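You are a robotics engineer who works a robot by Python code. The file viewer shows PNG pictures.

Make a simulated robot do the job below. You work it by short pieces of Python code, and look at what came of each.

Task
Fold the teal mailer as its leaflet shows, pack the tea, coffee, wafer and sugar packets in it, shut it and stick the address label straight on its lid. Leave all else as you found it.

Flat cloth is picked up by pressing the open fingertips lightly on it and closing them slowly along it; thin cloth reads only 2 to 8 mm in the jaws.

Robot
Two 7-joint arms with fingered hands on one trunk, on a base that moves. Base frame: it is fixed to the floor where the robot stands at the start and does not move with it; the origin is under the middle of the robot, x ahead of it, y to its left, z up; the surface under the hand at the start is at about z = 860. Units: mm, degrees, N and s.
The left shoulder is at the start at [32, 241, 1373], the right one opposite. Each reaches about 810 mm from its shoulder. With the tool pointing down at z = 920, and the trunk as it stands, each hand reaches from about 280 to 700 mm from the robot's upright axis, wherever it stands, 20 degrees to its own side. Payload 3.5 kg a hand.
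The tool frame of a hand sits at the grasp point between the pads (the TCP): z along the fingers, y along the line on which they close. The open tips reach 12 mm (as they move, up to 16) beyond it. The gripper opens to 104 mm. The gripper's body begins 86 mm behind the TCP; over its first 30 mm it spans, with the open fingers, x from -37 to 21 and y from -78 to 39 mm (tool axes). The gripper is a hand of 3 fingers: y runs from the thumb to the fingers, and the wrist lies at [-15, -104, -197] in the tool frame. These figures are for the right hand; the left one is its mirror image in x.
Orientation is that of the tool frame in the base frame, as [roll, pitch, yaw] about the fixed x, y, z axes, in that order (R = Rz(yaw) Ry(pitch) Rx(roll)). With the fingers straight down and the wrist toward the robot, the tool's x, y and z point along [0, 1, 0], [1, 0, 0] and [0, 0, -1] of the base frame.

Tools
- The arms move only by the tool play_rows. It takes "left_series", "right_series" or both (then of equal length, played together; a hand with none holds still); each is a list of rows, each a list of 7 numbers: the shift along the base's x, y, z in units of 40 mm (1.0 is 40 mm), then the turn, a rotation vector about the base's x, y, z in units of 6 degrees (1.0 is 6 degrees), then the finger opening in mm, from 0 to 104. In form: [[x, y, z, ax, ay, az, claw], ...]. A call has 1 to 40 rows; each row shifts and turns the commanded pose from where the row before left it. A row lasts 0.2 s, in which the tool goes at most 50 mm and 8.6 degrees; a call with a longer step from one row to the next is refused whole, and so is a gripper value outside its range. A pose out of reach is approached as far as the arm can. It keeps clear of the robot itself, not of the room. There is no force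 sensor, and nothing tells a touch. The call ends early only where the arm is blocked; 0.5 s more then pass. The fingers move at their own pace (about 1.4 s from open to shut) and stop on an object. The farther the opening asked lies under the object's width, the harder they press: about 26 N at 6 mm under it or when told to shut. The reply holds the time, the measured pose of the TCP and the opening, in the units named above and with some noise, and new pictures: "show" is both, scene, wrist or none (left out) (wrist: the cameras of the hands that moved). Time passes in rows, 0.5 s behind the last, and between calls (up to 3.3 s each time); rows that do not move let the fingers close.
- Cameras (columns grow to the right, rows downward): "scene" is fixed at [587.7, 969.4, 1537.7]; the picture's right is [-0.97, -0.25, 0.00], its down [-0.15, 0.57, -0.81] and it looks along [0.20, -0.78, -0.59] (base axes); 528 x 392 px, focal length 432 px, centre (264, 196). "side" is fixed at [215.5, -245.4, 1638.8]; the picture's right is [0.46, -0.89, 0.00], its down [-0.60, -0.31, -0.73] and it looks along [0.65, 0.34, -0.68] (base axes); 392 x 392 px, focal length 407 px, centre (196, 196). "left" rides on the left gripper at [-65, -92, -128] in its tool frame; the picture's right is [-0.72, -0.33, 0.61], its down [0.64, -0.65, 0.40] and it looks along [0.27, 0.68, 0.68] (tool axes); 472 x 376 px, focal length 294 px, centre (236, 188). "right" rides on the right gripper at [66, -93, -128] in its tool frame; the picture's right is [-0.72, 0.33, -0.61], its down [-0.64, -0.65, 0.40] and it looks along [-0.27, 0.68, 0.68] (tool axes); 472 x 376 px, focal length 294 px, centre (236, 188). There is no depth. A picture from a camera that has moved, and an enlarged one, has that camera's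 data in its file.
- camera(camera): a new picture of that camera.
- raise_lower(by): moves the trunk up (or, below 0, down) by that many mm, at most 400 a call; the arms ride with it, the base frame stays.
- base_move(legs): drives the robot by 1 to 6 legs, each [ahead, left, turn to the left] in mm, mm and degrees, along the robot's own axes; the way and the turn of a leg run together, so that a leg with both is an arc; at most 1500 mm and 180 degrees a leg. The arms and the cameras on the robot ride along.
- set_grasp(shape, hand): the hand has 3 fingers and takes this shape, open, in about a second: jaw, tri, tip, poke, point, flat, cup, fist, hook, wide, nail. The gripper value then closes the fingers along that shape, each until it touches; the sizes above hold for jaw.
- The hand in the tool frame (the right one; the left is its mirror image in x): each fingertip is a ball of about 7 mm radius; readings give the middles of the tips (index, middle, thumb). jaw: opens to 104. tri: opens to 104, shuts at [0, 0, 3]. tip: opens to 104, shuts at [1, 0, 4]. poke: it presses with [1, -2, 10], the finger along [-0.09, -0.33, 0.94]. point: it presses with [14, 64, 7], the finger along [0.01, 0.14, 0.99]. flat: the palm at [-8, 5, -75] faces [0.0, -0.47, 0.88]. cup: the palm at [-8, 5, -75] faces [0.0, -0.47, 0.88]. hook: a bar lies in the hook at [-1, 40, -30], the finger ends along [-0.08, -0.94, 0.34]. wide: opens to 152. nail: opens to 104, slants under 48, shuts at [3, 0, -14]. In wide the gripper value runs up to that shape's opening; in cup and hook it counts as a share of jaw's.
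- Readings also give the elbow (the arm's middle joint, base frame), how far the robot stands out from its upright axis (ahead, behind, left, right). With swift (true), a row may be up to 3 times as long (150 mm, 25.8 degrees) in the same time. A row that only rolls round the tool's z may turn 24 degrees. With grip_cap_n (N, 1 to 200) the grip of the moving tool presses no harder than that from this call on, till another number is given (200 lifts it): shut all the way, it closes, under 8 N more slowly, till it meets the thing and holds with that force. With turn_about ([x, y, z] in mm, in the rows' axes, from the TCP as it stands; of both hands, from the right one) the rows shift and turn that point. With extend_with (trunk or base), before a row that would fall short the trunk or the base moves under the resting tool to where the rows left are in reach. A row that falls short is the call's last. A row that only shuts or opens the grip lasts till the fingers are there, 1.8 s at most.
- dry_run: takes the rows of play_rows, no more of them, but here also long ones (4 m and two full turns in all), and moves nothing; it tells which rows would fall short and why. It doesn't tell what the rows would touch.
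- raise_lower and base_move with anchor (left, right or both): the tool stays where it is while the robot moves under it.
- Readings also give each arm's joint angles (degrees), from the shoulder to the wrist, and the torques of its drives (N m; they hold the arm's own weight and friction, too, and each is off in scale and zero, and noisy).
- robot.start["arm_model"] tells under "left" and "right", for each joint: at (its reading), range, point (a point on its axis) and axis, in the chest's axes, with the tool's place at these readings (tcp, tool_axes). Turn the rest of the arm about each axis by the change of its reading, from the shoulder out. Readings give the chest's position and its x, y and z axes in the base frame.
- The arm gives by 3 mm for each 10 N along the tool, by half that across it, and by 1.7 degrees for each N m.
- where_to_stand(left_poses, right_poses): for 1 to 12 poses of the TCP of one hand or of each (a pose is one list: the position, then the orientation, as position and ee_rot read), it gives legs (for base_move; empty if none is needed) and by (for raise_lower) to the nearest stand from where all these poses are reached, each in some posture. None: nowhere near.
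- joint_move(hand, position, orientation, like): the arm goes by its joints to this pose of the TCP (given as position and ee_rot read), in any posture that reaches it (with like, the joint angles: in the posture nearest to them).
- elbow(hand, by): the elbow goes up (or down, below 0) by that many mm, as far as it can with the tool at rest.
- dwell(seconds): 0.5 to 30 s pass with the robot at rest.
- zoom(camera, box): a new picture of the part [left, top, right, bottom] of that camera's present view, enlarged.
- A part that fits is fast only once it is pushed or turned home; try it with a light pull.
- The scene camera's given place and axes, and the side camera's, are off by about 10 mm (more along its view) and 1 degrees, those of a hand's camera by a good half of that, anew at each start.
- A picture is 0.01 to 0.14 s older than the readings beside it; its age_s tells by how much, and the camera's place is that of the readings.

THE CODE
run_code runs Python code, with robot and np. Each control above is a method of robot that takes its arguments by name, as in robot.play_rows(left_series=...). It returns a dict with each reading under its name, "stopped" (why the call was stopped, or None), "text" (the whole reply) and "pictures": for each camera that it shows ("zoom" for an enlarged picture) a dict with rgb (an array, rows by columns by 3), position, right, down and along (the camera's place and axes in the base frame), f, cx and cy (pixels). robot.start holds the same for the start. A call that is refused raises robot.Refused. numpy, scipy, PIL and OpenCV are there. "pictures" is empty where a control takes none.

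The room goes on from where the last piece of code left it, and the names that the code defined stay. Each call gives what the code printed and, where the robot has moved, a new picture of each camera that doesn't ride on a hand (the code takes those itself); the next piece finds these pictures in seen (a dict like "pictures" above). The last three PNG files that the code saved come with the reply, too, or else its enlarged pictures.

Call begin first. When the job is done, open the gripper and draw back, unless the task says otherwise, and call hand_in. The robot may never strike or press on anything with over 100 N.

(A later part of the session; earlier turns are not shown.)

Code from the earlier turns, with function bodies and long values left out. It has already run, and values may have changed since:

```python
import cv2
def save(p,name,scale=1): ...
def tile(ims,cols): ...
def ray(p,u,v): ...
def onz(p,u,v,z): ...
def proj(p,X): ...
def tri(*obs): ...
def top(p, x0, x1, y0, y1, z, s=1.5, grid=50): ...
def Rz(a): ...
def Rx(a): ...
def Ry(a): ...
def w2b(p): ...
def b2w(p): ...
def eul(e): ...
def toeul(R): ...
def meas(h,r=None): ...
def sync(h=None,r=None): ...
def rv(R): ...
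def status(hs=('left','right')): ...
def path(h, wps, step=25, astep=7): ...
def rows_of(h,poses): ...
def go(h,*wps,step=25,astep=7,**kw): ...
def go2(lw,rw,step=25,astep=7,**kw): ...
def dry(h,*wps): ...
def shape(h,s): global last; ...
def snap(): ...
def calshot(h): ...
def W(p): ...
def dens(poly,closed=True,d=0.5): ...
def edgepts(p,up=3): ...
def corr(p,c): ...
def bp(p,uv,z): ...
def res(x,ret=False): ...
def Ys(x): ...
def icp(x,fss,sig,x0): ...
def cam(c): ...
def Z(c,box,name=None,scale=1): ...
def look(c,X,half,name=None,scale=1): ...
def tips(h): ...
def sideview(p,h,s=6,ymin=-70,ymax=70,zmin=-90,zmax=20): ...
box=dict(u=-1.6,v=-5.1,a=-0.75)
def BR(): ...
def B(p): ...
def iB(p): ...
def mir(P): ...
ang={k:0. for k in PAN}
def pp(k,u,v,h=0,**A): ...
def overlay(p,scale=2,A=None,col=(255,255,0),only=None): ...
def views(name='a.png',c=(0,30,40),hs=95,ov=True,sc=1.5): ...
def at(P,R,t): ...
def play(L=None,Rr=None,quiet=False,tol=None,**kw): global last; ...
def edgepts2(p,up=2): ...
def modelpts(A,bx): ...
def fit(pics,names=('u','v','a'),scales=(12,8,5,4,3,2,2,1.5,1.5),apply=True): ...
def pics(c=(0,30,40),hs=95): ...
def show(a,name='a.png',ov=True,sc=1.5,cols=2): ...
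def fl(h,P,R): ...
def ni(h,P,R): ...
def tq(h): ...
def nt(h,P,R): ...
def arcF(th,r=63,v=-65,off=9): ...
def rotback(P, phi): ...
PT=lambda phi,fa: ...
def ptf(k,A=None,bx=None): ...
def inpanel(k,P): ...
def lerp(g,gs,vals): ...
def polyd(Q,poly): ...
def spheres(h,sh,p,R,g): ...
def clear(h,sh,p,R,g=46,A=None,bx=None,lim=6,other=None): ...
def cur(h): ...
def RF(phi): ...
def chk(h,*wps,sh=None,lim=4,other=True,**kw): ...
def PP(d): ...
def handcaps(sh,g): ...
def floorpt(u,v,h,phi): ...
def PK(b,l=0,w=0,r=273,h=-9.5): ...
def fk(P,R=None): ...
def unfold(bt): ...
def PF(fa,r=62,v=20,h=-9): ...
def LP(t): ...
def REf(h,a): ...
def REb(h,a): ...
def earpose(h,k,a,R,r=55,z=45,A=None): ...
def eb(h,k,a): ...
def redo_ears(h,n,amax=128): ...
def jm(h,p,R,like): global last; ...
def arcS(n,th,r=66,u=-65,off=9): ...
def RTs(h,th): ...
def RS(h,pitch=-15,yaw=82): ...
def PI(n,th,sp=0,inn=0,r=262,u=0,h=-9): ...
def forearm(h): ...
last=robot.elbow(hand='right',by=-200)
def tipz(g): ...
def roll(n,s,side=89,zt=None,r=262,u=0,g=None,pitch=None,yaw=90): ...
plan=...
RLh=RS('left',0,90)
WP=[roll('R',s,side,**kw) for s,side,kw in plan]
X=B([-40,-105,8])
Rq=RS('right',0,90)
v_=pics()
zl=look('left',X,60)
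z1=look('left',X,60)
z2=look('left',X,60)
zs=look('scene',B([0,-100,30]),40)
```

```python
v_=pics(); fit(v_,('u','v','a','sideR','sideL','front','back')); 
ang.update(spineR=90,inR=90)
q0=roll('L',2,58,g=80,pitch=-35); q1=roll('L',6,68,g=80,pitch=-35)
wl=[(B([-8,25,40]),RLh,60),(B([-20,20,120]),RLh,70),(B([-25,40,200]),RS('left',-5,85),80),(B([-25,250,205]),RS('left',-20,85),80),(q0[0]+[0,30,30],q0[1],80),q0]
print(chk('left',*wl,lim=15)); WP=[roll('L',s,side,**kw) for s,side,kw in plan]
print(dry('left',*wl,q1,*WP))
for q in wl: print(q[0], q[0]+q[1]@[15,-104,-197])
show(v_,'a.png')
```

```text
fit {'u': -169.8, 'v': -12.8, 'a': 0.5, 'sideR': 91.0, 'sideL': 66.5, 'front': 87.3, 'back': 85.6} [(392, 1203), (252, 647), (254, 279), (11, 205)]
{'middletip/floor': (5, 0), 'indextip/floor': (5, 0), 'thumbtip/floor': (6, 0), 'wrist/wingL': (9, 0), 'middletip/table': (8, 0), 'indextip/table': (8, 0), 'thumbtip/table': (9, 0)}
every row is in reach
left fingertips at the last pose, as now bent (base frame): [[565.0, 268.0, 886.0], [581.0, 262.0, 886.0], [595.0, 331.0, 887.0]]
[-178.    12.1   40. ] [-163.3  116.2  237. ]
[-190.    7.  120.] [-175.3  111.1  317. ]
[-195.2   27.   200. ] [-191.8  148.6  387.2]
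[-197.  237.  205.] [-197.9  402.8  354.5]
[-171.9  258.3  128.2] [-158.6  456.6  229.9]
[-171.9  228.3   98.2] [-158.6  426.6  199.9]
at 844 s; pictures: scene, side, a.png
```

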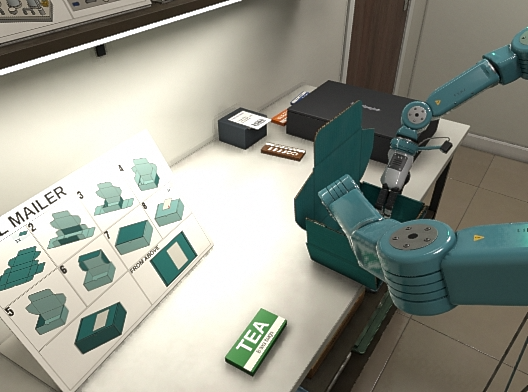

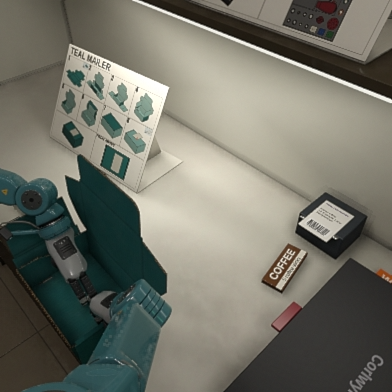

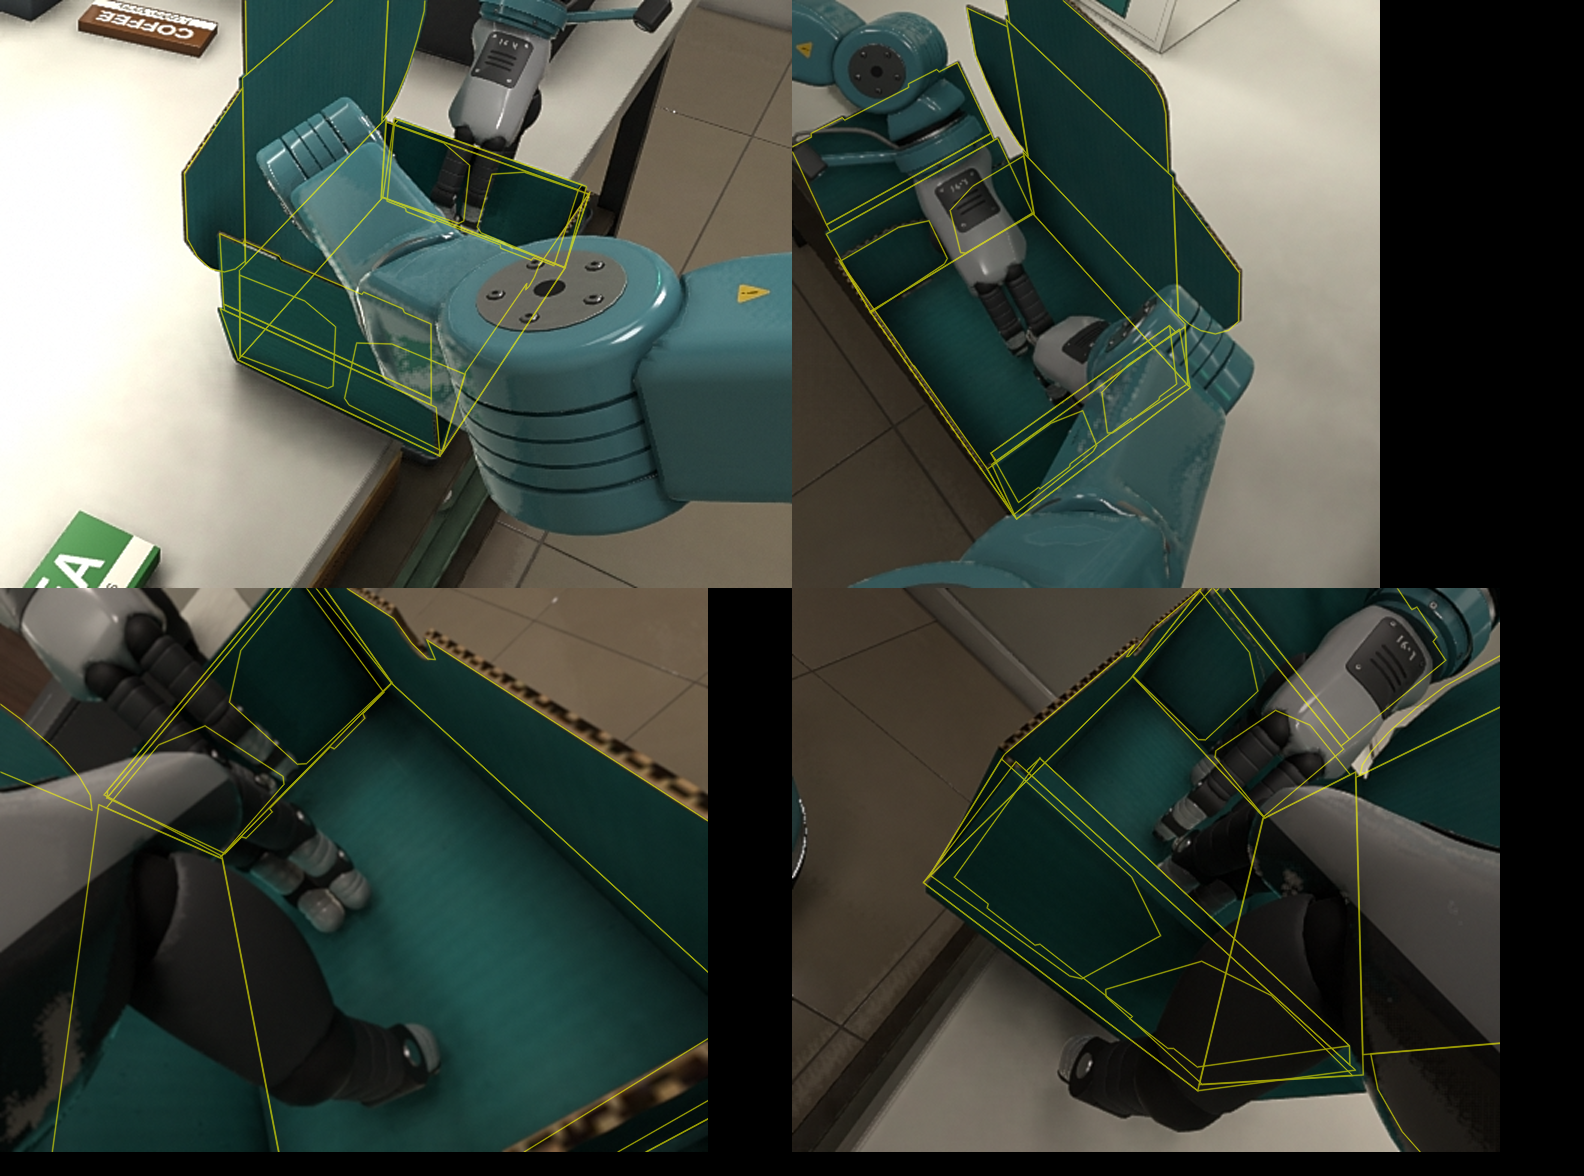

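```python
go('left',*wl[:-1])
RRh=RS('right',0,90)
wr_=[(B([-3,-114.5,112]),RRh,45),(B([-3,-35,112]),RRh,60),(B([-2,-35,30]),RRh,60),(B([-2,-35,8]),RRh,60)]
print(chk('right',*wr_,lim=12)); print(dry('right',*wr_))
go('right',*wr_[:-1]); go('right',wr_[-1],step=10)
v_=pics(); fit(v_,('u','v','a','sideR','sideL','front','back')); show(v_,'a.png')
```

```text
left p [-171.5  259.4  128.6] err [0.4 1.1 0.4] rerr [-0.2  0.1  0.2] gap 80.4 J [ 60.  47. -65.  53. -34.  83.  77.]
{'middletip/floor': (-5, 22), 'indextip/floor': (-5, 22), 'thumbtip/floor': (-4, 22), 'wrist/wingR': (10, 22), 'middletip/table': (-2, 22), 'indextip/table': (-2, 22), 'thumbtip/table': (-1, 22), 'index/floor': (5, 22), 'middle/floor': (5, 22), 'index/table': (8, 22), 'middle/table': (8, 22)}
every row is in reach
right fingertips at the last pose, as now bent (base frame): [[531.0, 188.0, 864.0], [547.0, 182.0, 864.0], [515.0, 130.0, 865.0]]
right p [-168.8  -50.    30.8] err [ 2.7 -2.2  0.8] rerr [ 0.2 -0.1  0.1] gap 57.7 J [  88.   21. -120.   73.  -44.   33.  112.]
right p [-170.2  -48.4   14. ] err [ 1.3 -0.6  6. ] rerr [0.5 0.  0.2] gap 58.7 J [  85.   20. -120.   70.  -44.   33.  110.]
fit {'u': -167.7, 'v': -13.2, 'a': 0.2, 'sideR': 91.2, 'sideL': 67.1, 'front': 86.6, 'back': 86.1} [(396, 1270), (386, 837), (127, 589), (296, 449)]
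at 854 s; pictures: scene, side, a.png
```

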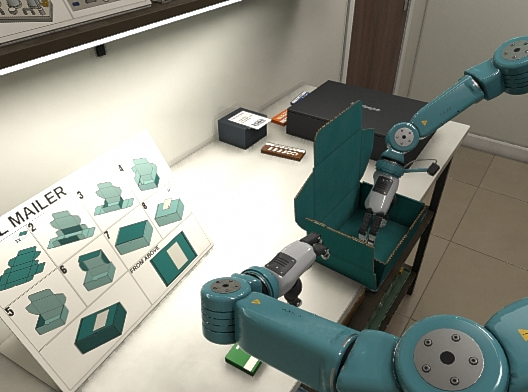

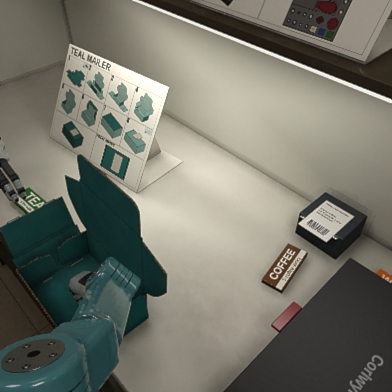

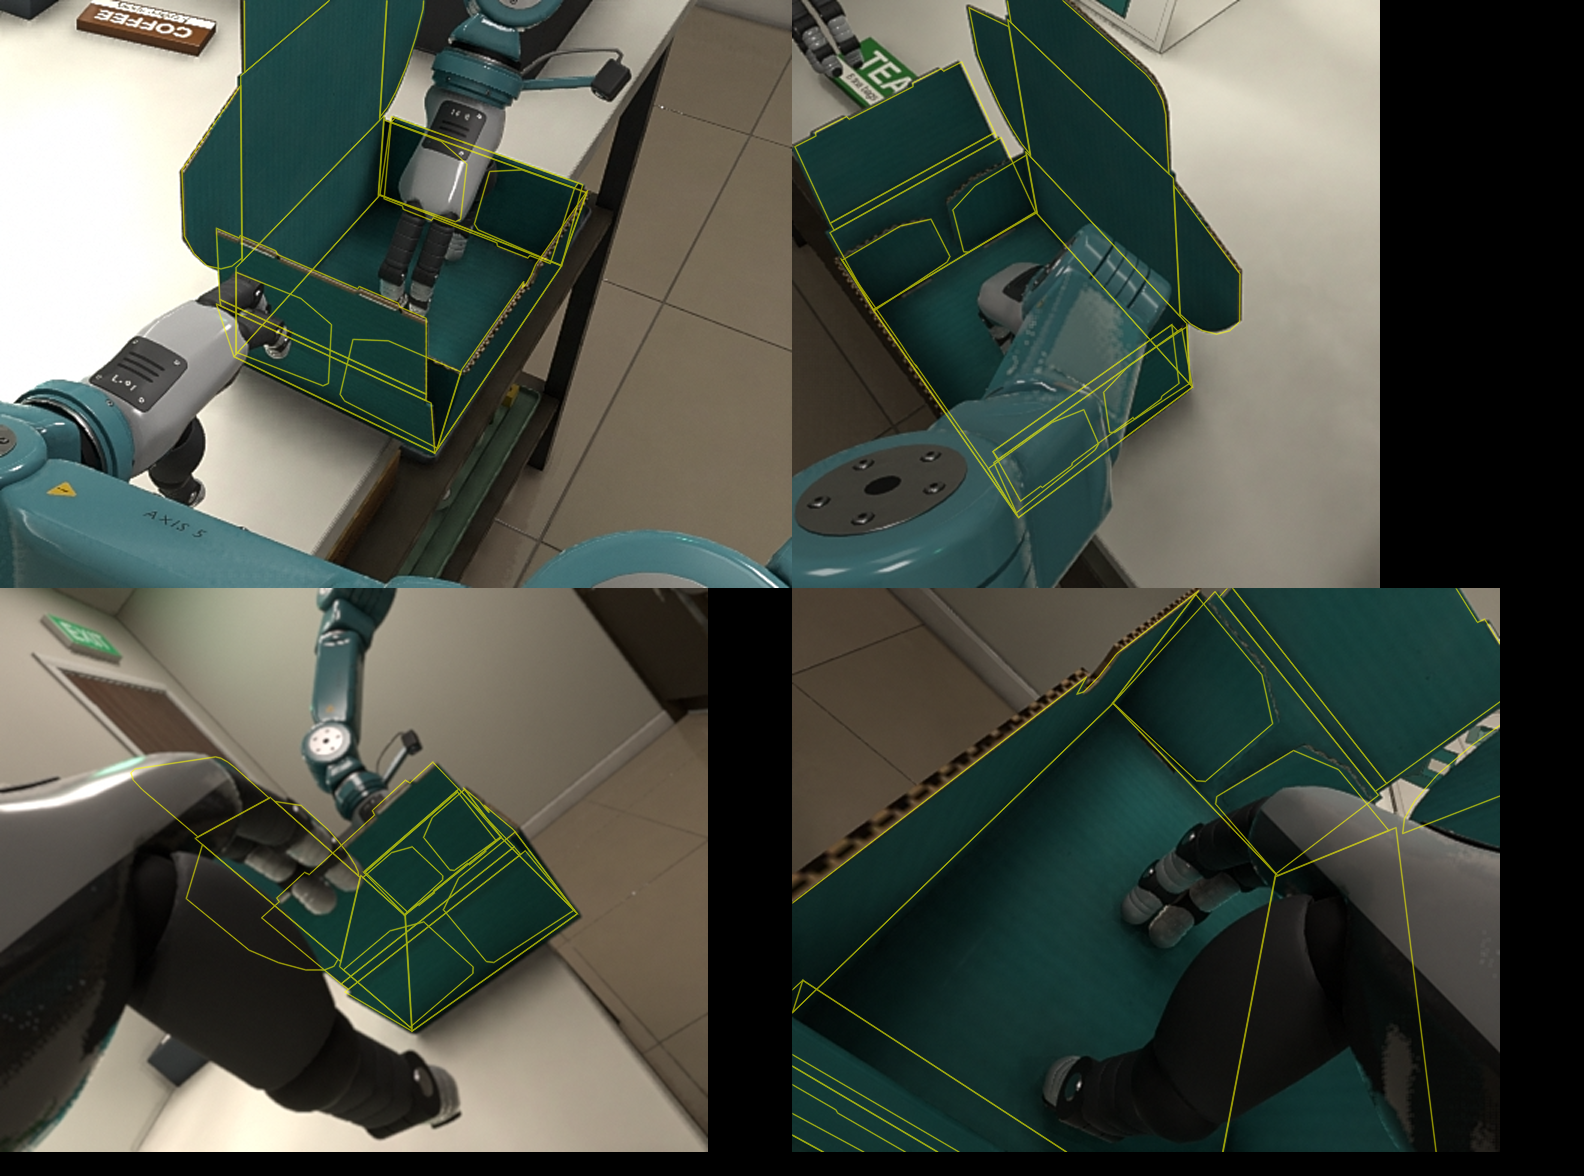

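```python
box.update(u=-168.6,v=-13.2,a=0.2); ang['sideR']=90
q0=roll('L',2,58,g=80,pitch=-35); q1=roll('L',6,68,g=80,pitch=-35)
WP=[roll('L',s,side,**kw) for s,side,kw in plan]
go('left',q0,q1,*WP[:3],step=10)
ang.update(sideL=89,spineL=20,inL=22)
va=pics(); fit(va,('u','v','a','sideL','spineL','inL'),apply=False)
go('left',*WP[3:7],step=8,astep=4)
ang.update(sideL=89,spineL=68,inL=45)
v_=pics(); fit(v_,('u','v','a','sideL','spineL','inL','front','back')); show(v_,'a.png'); print([iB(x) for x in tips('left')])
```

```text
left p [-168.8  115.7  114.8] err [0.2 1.3 2. ] rerr [-0.1  0.1  0.1] gap 78.8 J [ 61.  40. -72.  70. -38.  60.  87.]
fit {'u': -167.4, 'v': -11.5, 'a': 0.2, 'sideL': 90.7, 'spineL': 10.6, 'inL': 30.3} [(304, 1513), (297, 557), (198, 677), (262, 340)]
left p [-167.9   83.2   66.7] err [1.  2.2 2.1] rerr [-0.3 -0.1 -0. ] gap 55.9 J [ 71.  33. -88.  74. -57.  49. 106.]
fit {'u': -167.6, 'v': -11.4, 'a': 0.2, 'sideL': 90.3, 'spineL': 81.6, 'inL': 28.6, 'front': 87.1, 'back': 86.2} [(296, 1316), (405, 768), (146, 540), (282, 421)]
[array([-5.3, 58.8, 70.9]), array([10.8, 59.8, 70.2]), array([ -0.5, 129.5,  55.7])]
at 860 s; pictures: scene, side, a.png
```

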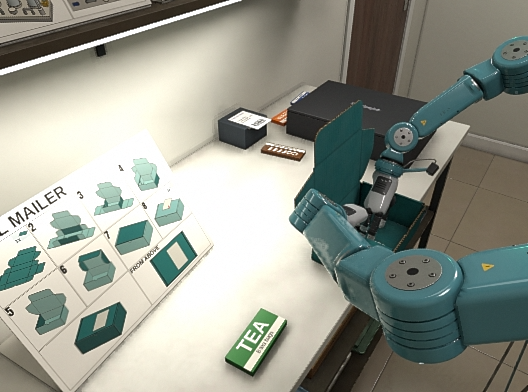

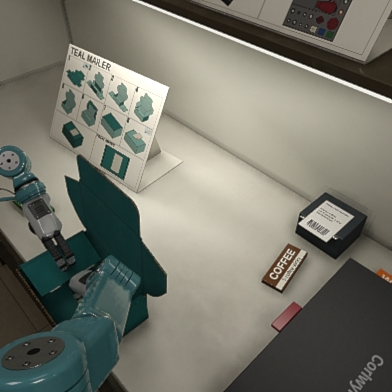

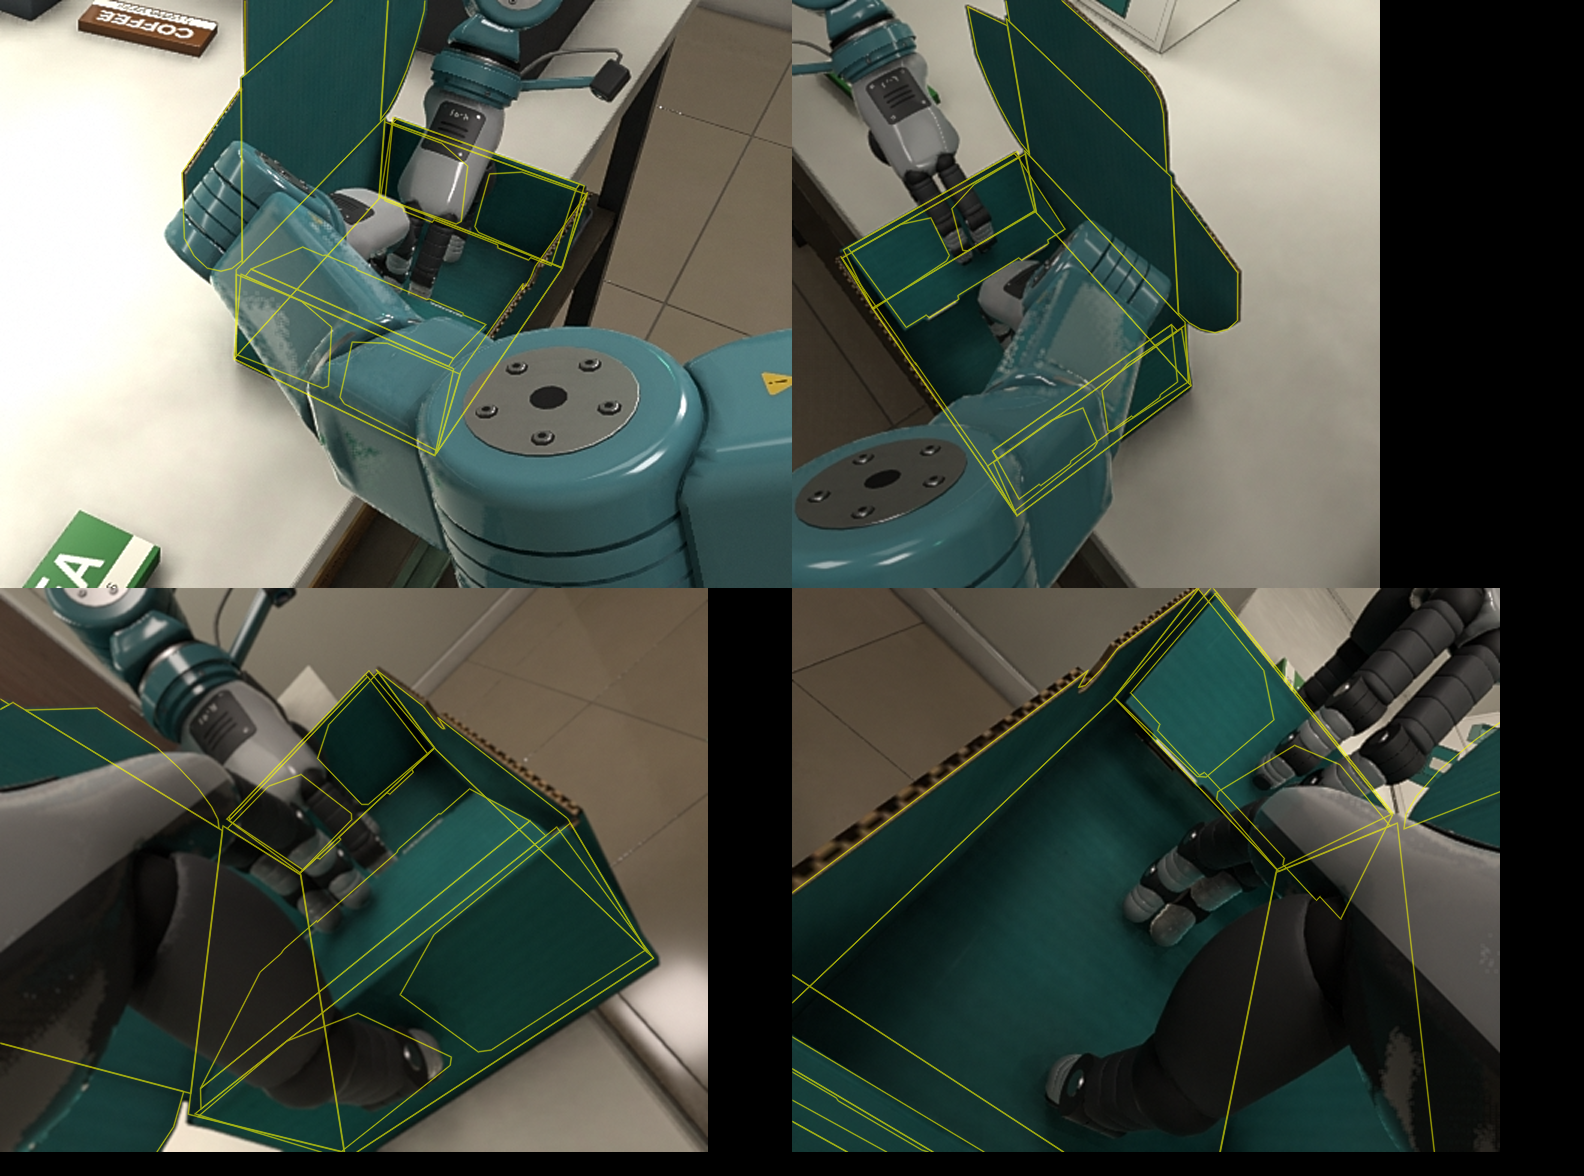

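```python
box.update(u=-168.3,v=-12.4,a=0.2)
WP=[roll('L',s,side,**kw) for s,side,kw in plan]
Rq=RS('left',0,90); X=B([-40,105,8])
go('left',(*WP[7],3),(*WP[8],3),step=8,astep=4)
go('left',(B([0,108,37]),RS('left',-1,90),25,4))
z0=look('right',X,60)
go('left',(B([0,112,35]),Rq,18,3),(B([0,114,33]),Rq,10,3),(B([0,114,33]),Rq,10,2))
go('left',(B([0,114.5,29]),Rq,7,3),(B([0,114.5,29]),Rq,7,8))
z1=look('right',X,60)
go('left',(B([0,114.5,31]),Rq,20,3),(B([0,114.5,33]),Rq,45,4))
z2=look('right',X,60); zs=look('side',B([0,100,30]),40)
ang.update(sideL=90,spineL=90,inL=90)
show([z0,z1,z2,zs],'a.png',ov=False); print([iB(x) for x in tips('left')])
```

```text
left p [-167.6   90.6   43.5] err [1.  2.3 0.1] rerr [-0.1  0.2  0.3] gap 36.2 J [ 74.  31. -94.  73. -63.  48. 113.]
left p [-167.9   98.    39.3] err [0.8 2.4 2.3] rerr [-0.2  0.1  0.2] gap 24.4 J [ 75.  30. -96.  73. -66.  48. 116.]
left p [-168.5   98.4   37.8] err [ 0.2 -3.2  4.8] rerr [-0.7 -0.1 -0. ] gap 22.3 J [ 75.  30. -96.  73. -66.  48. 116.]
left p [-168.2   98.5   37.4] err [ 0.5 -3.6  8.4] rerr [-0.9 -0.1 -0. ] gap 22.4 J [ 75.  30. -96.  73. -66.  48. 115.]
left p [-168.2  102.9   33.3] err [0.5 0.8 0.3] rerr [-0.1  0.1  0.2] gap 49.3 J [ 75.  30. -96.  73. -66.  48. 115.]
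[array([-5.6, 82.3, 29.3]), array([11.8, 80.8, 29.4]), array([ -0.3, 145.4,  30.3])]
at 870 s; pictures: scene, side, a.png
```

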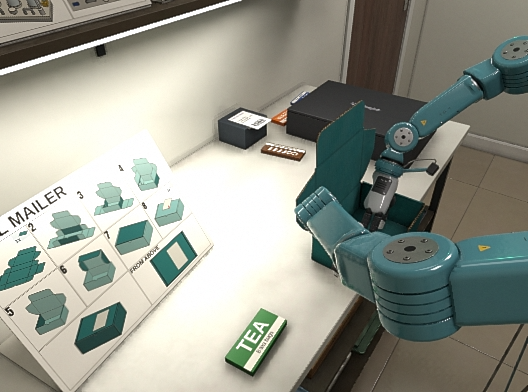

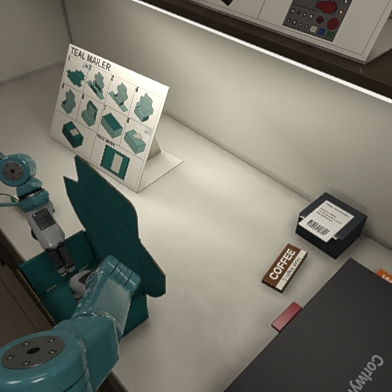

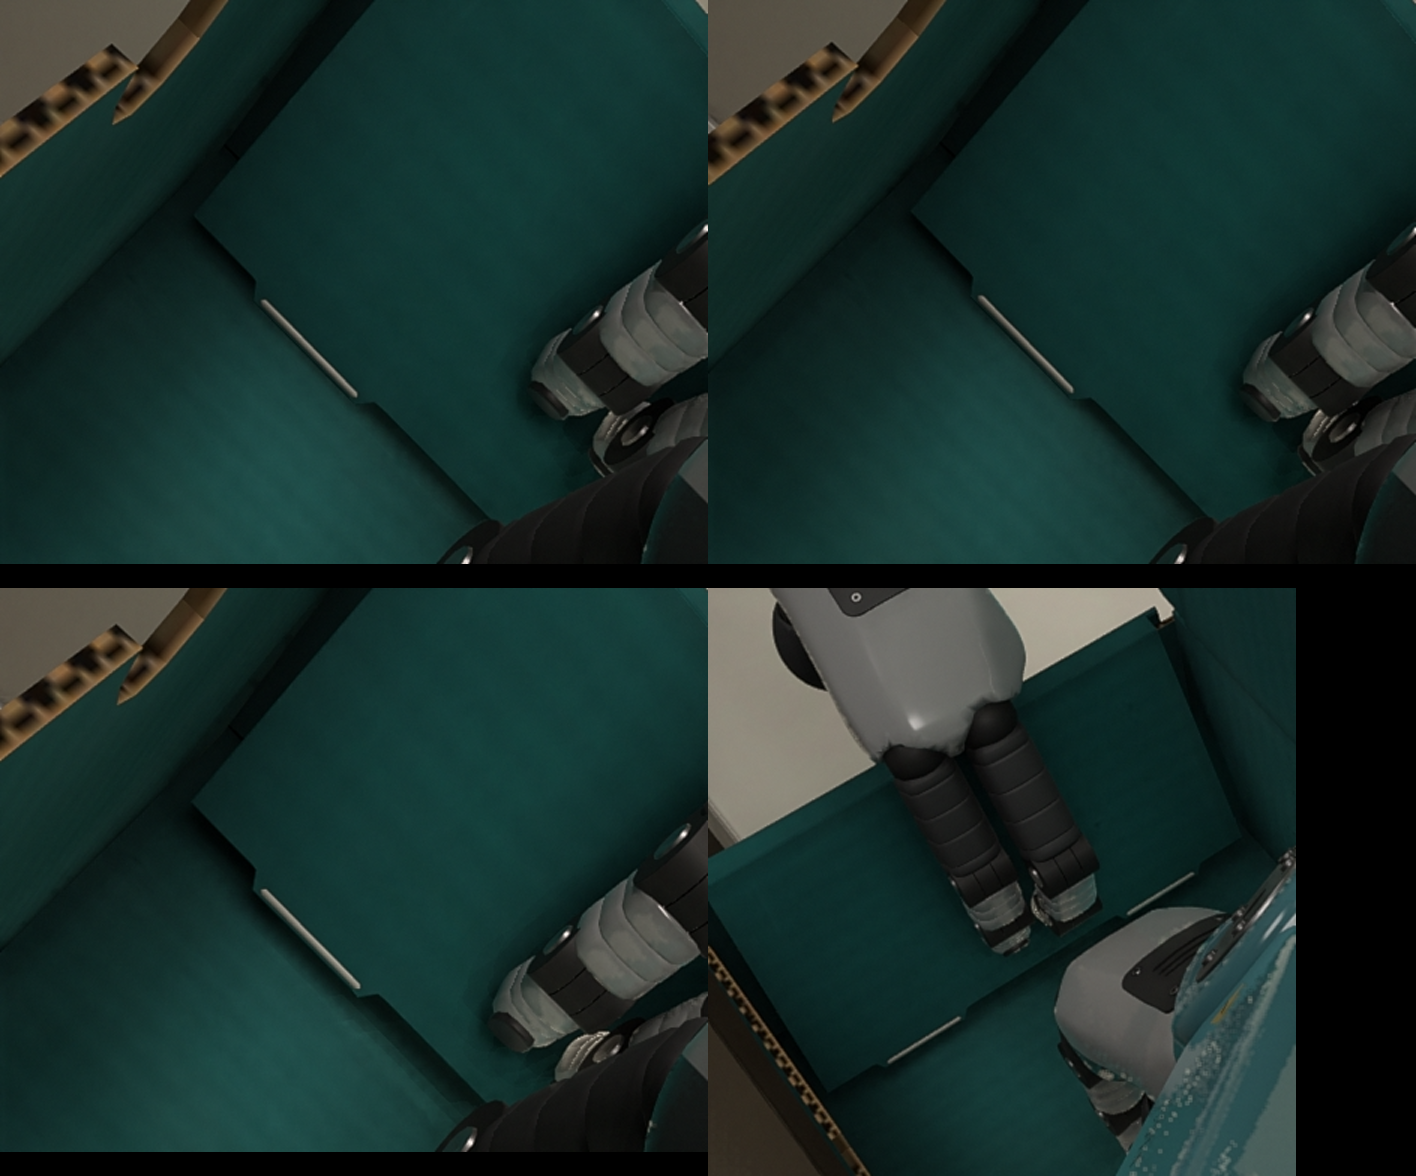

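```python
ang.update(sideL=90,spineL=88,inL=70)
v_=pics(); fit(v_,('u','v','a','sideL','spineL','inL'),apply=False)
go('left',(B([0,108,33]),Rq,64,3),(B([0,108,21]),Rq,64,3),(B([0,105,21]),Rq,36,4))
z0=look('right',X,60); print([iB(x) for x in tips('left')])
go('left',(B([0,108,23]),Rq,24,3),(B([0,111,25]),Rq,14,3),(B([0,114,26]),Rq,6,3))
z1=look('right',X,60);  zs=look('side',B([0,100,30]),40); print([iB(x) for x in tips('left')])
show([z0,z1,cam('left'),zs],'a.png',ov=False)
```

```text
fit {'u': -169.7, 'v': -11.4, 'a': 0.1, 'sideL': 89.2, 'spineL': 96.3, 'inL': 62.7} [(258, 1207), (302, 756), (141, 337), (132, 437)]
left p [-167.9   95.7   20.8] err [ 0.7  3.1 -0.2] rerr [-0.1  0.1  0.2] gap 36.4 J [ 74.  28. -96.  71. -66.  47. 115.]
[array([-5.6, 84.1, 16.6]), array([12.6, 81.7, 17.6]), array([  0.5, 133.2,  18.1])]
left p [-168.2  101.5   25.9] err [ 0.5 -0.1 -0.1] rerr [-0.2  0.1  0.1] gap 10.2 J [ 74.  30. -96.  72. -66.  48. 114.]
[array([ -6.9, 103.6,  22.6]), array([ 11.3, 102.3,  22.9]), array([ -0.9, 121.2,  25.6])]
at 876 s; pictures: scene, side, a.png
```

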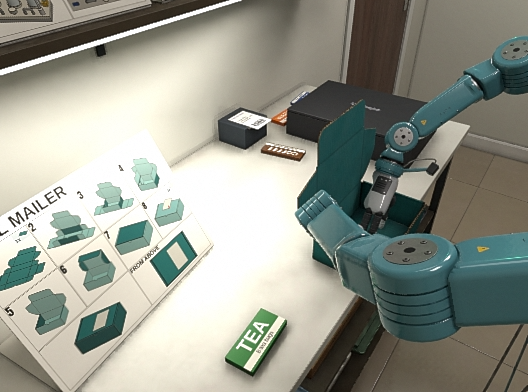

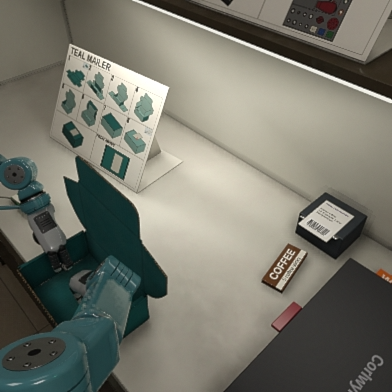

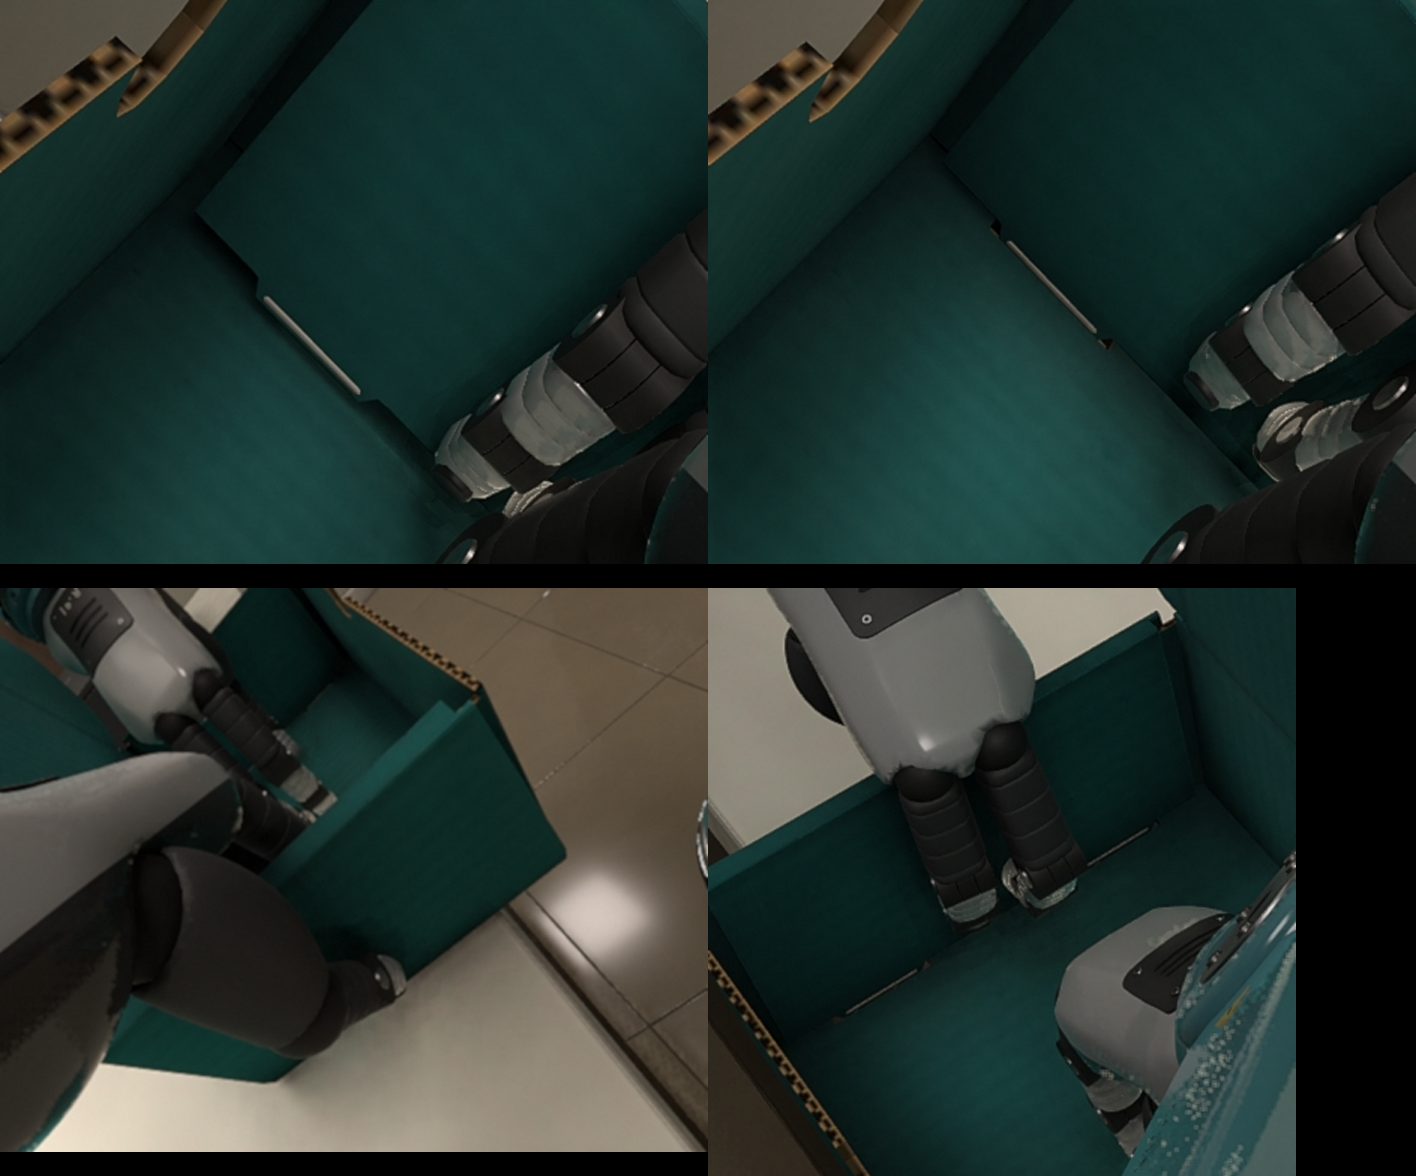

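```python
go('left',(B([0,114.5,23]),Rq,6,3),(B([0,114.5,23]),Rq,6,8))
go('left',(B([0,114.5,26]),Rq,20,3),(B([0,114.5,33]),Rq,45,4))
ang.update(sideL=90,spineL=90,inL=90)
z2=look('right',X,60); zs=look('side',B([0,100,30]),40)
v_=pics(); fit(v_,('u','v','a','front','back','lid','tuck'))
show([z2,zs,v_[0],v_[1]],'a.png',ov=False)
```

```text
left p [-167.7  102.7   22.9] err [ 1.   0.6 -0.1] rerr [-0.4  0.2  0.1] gap 10.6 J [ 74.  30. -96.  71. -66.  48. 114.]
left p [-166.   104.5   33.9] err [2.7 2.4 0.9] rerr [-0.1  0.1  0.2] gap 42.2 J [ 75.  30. -96.  72. -66.  48. 115.]
fit {'u': -168.4, 'v': -14.4, 'a': 0.3, 'front': 88.3, 'back': 85.9, 'lid': 1.0, 'tuck': -0.9} [(302, 1211), (354, 743), (197, 344), (288, 407)]
at 881 s; pictures: scene, side, a.png
```

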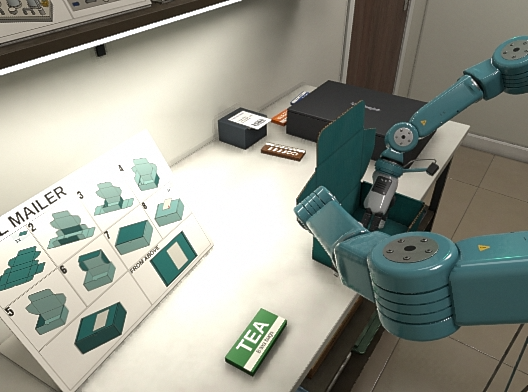

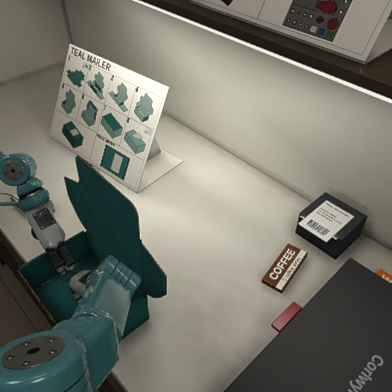

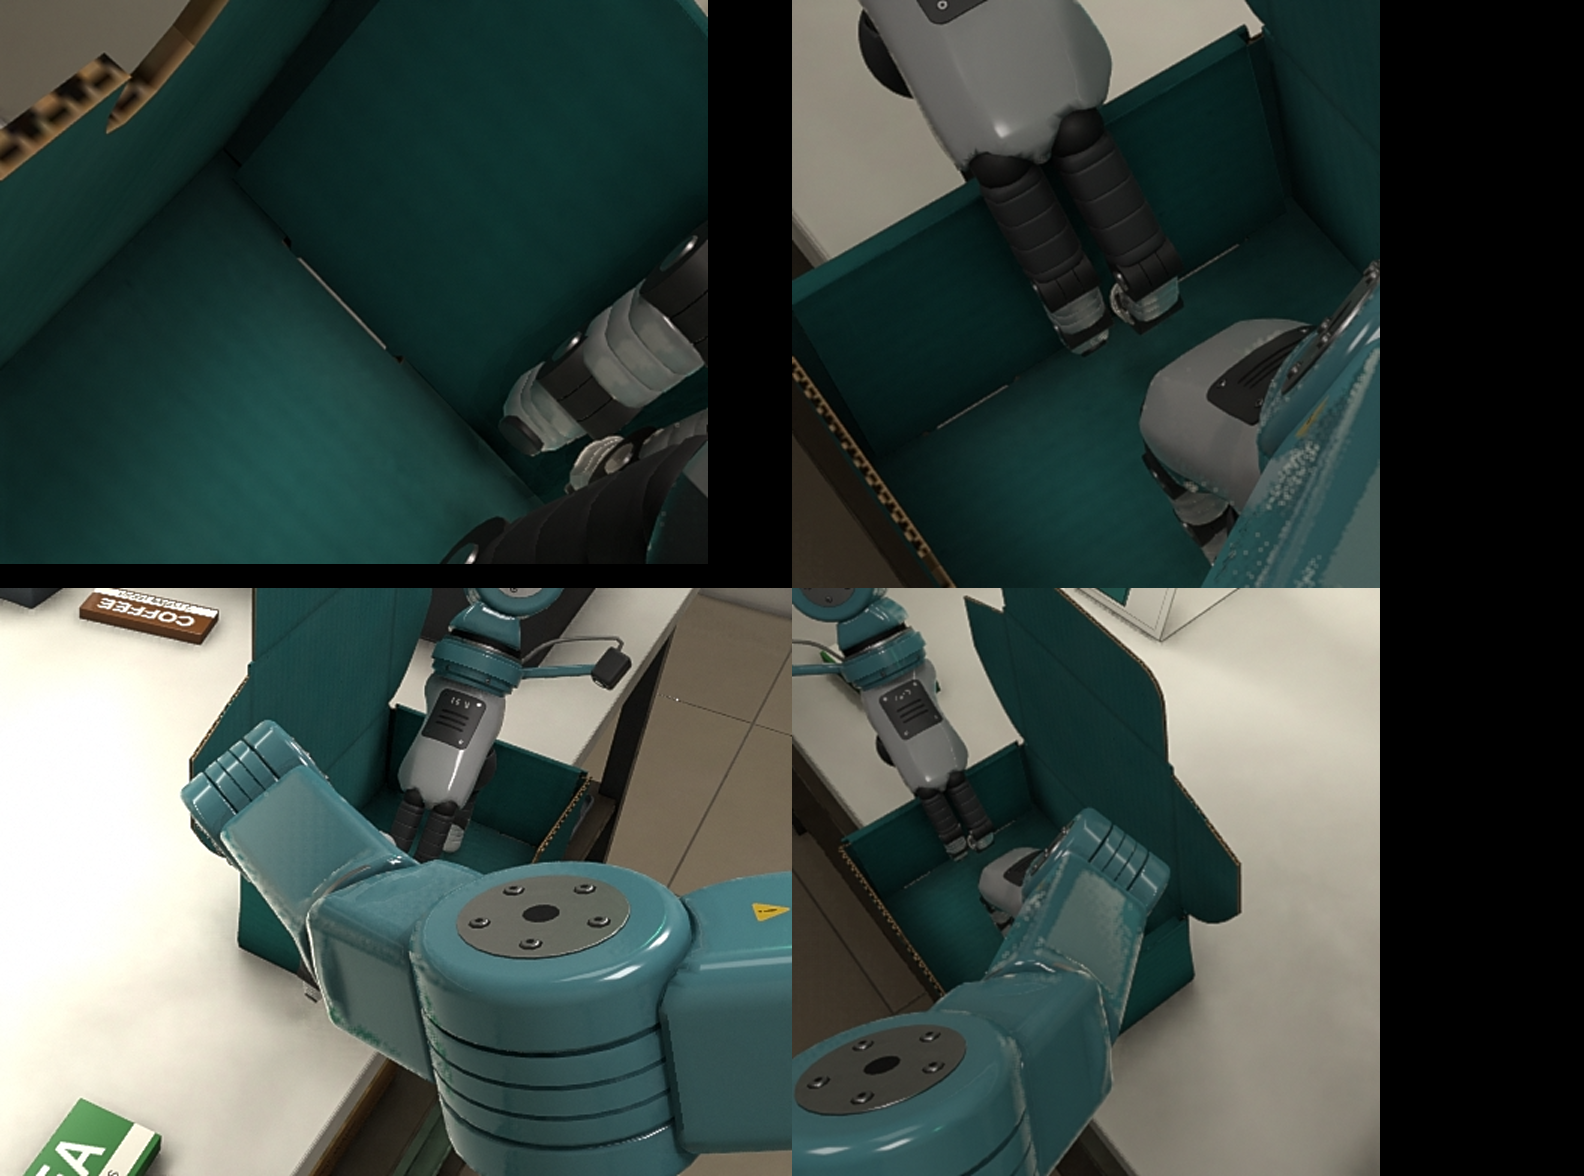

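```python
box.update(u=-168.4,v=-13.2,a=0.2)
wr_=[(B([-3,-35,30]),RRh,60),(B([-5,-35,112]),RRh,50),(B([-5,-114,112]),RRh,45),(B([-3,-114,50]),RRh,45)]
print(chk('right',*wr_,lim=10)); print(dry('right',*wr_,(B([62,-114,50]),RRh,45)),dry('left',(B([62,114,50]),Rq,45)))
go('right',*wr_)
go('left',(B([-3,114,50]),Rq,45))
go2([(B([-3,114,50]),Rq,8,6)],[(B([-3,-114,50]),RRh,8,6)],grip_cap_n=12)
go2([(B([62,114,50.5]),Rq,8)],[(B([62,-114,50.5]),RRh,8)],step=10)
box['u']+=65
go2([(B([-3,114,50.5]),Rq,45,5)],[(B([-3,-114,50.5]),RRh,45,5)],grip_cap_n=200)
v_=pics(); fit(v_,('u','v','a','front','back','lid','tuck')); show(v_,'a.png')
save(tile([cv2.resize(Z('side',b)['rgb'],None,fx=2,fy=2,interpolation=cv2.INTER_CUBIC) for b in ((100,70,165,135),(95,125,160,190))],2),'b.png')
```

```text
{'middletip/floor': (6, 0), 'indextip/floor': (6, 0), 'thumbtip/floor': (7, 0), 'wrist/wingR': (7, 0), 'middletip/table': (9, 0), 'indextip/table': (9, 0), 'thumbtip/table': (10, 0)}
every row is in reach
right fingertips at the last pose, as now bent (base frame): [[565.0, 97.0, 906.0], [581.0, 90.0, 906.0], [545.0, 28.0, 907.0]] every row is in reach
left fingertips at the last pose, as now bent (base frame): [[627.0, 249.0, 907.0], [644.0, 244.0, 907.0], [655.0, 303.0, 908.0]]
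right p [-172.1 -127.1   49.4] err [-1.1  0.1 -0.6] rerr [0.  0.  0.1] gap 44.9 J [  91.   33. -120.   80.  -44.   37.  106.]
left p [-169.8  102.7   49. ] err [ 2.   1.9 -1. ] rerr [-0.1  0.1  0.2] gap 43.9 J [ 77.  32. -96.  76. -67.  49. 118.]
left p [-169.5  103.1   48.6] err [ 2.3  2.3 -1.4] rerr [-0.1  0.1  0.2] gap 10.7 J [ 77.  32. -96.  76. -67.  49. 118.]
right p [-172.1 -127.6   49.6] err [-1.1 -0.4 -0.4] rerr [0. 0. 0.] gap 12.0 J [  91.   33. -120.   80.  -44.   37.  106.]
left p [-104.2  103.4   52. ] err [2.6 2.4 1.5] rerr [-0.2  0.2  0.2] gap 11.0 J [ 76.  19. -91.  48. -60.  60. 103.]
right p [-106.4 -128.6   49.5] err [-0.3 -1.6 -1. ] rerr [0.1 0.  0.1] gap 11.9 J [  85.   23. -113.   53.  -38.   51.   96.]
left p [-104.2  103.4   52.1] err [2.6 2.6 1.6] rerr [-0.1  0.1  0.2] gap 44.4 J [ 76.  19. -91.  48. -60.  60. 104.]
right p [-106.2 -128.7   49.6] err [-0.2 -1.5 -0.9] rerr [0.  0.  0.1] gap 42.6 J [  85.   23. -114.   53.  -38.   51.   97.]
fit {'u': -104.4, 'v': -10.8, 'a': 0.3, 'front': 90.3, 'back': 84.1, 'lid': 3.0, 'tuck': -1.4} [(424, 1223), (325, 996), (236, 419), (221, 528)]
at 893 s; pictures: scene, side, a.png, b.png
```

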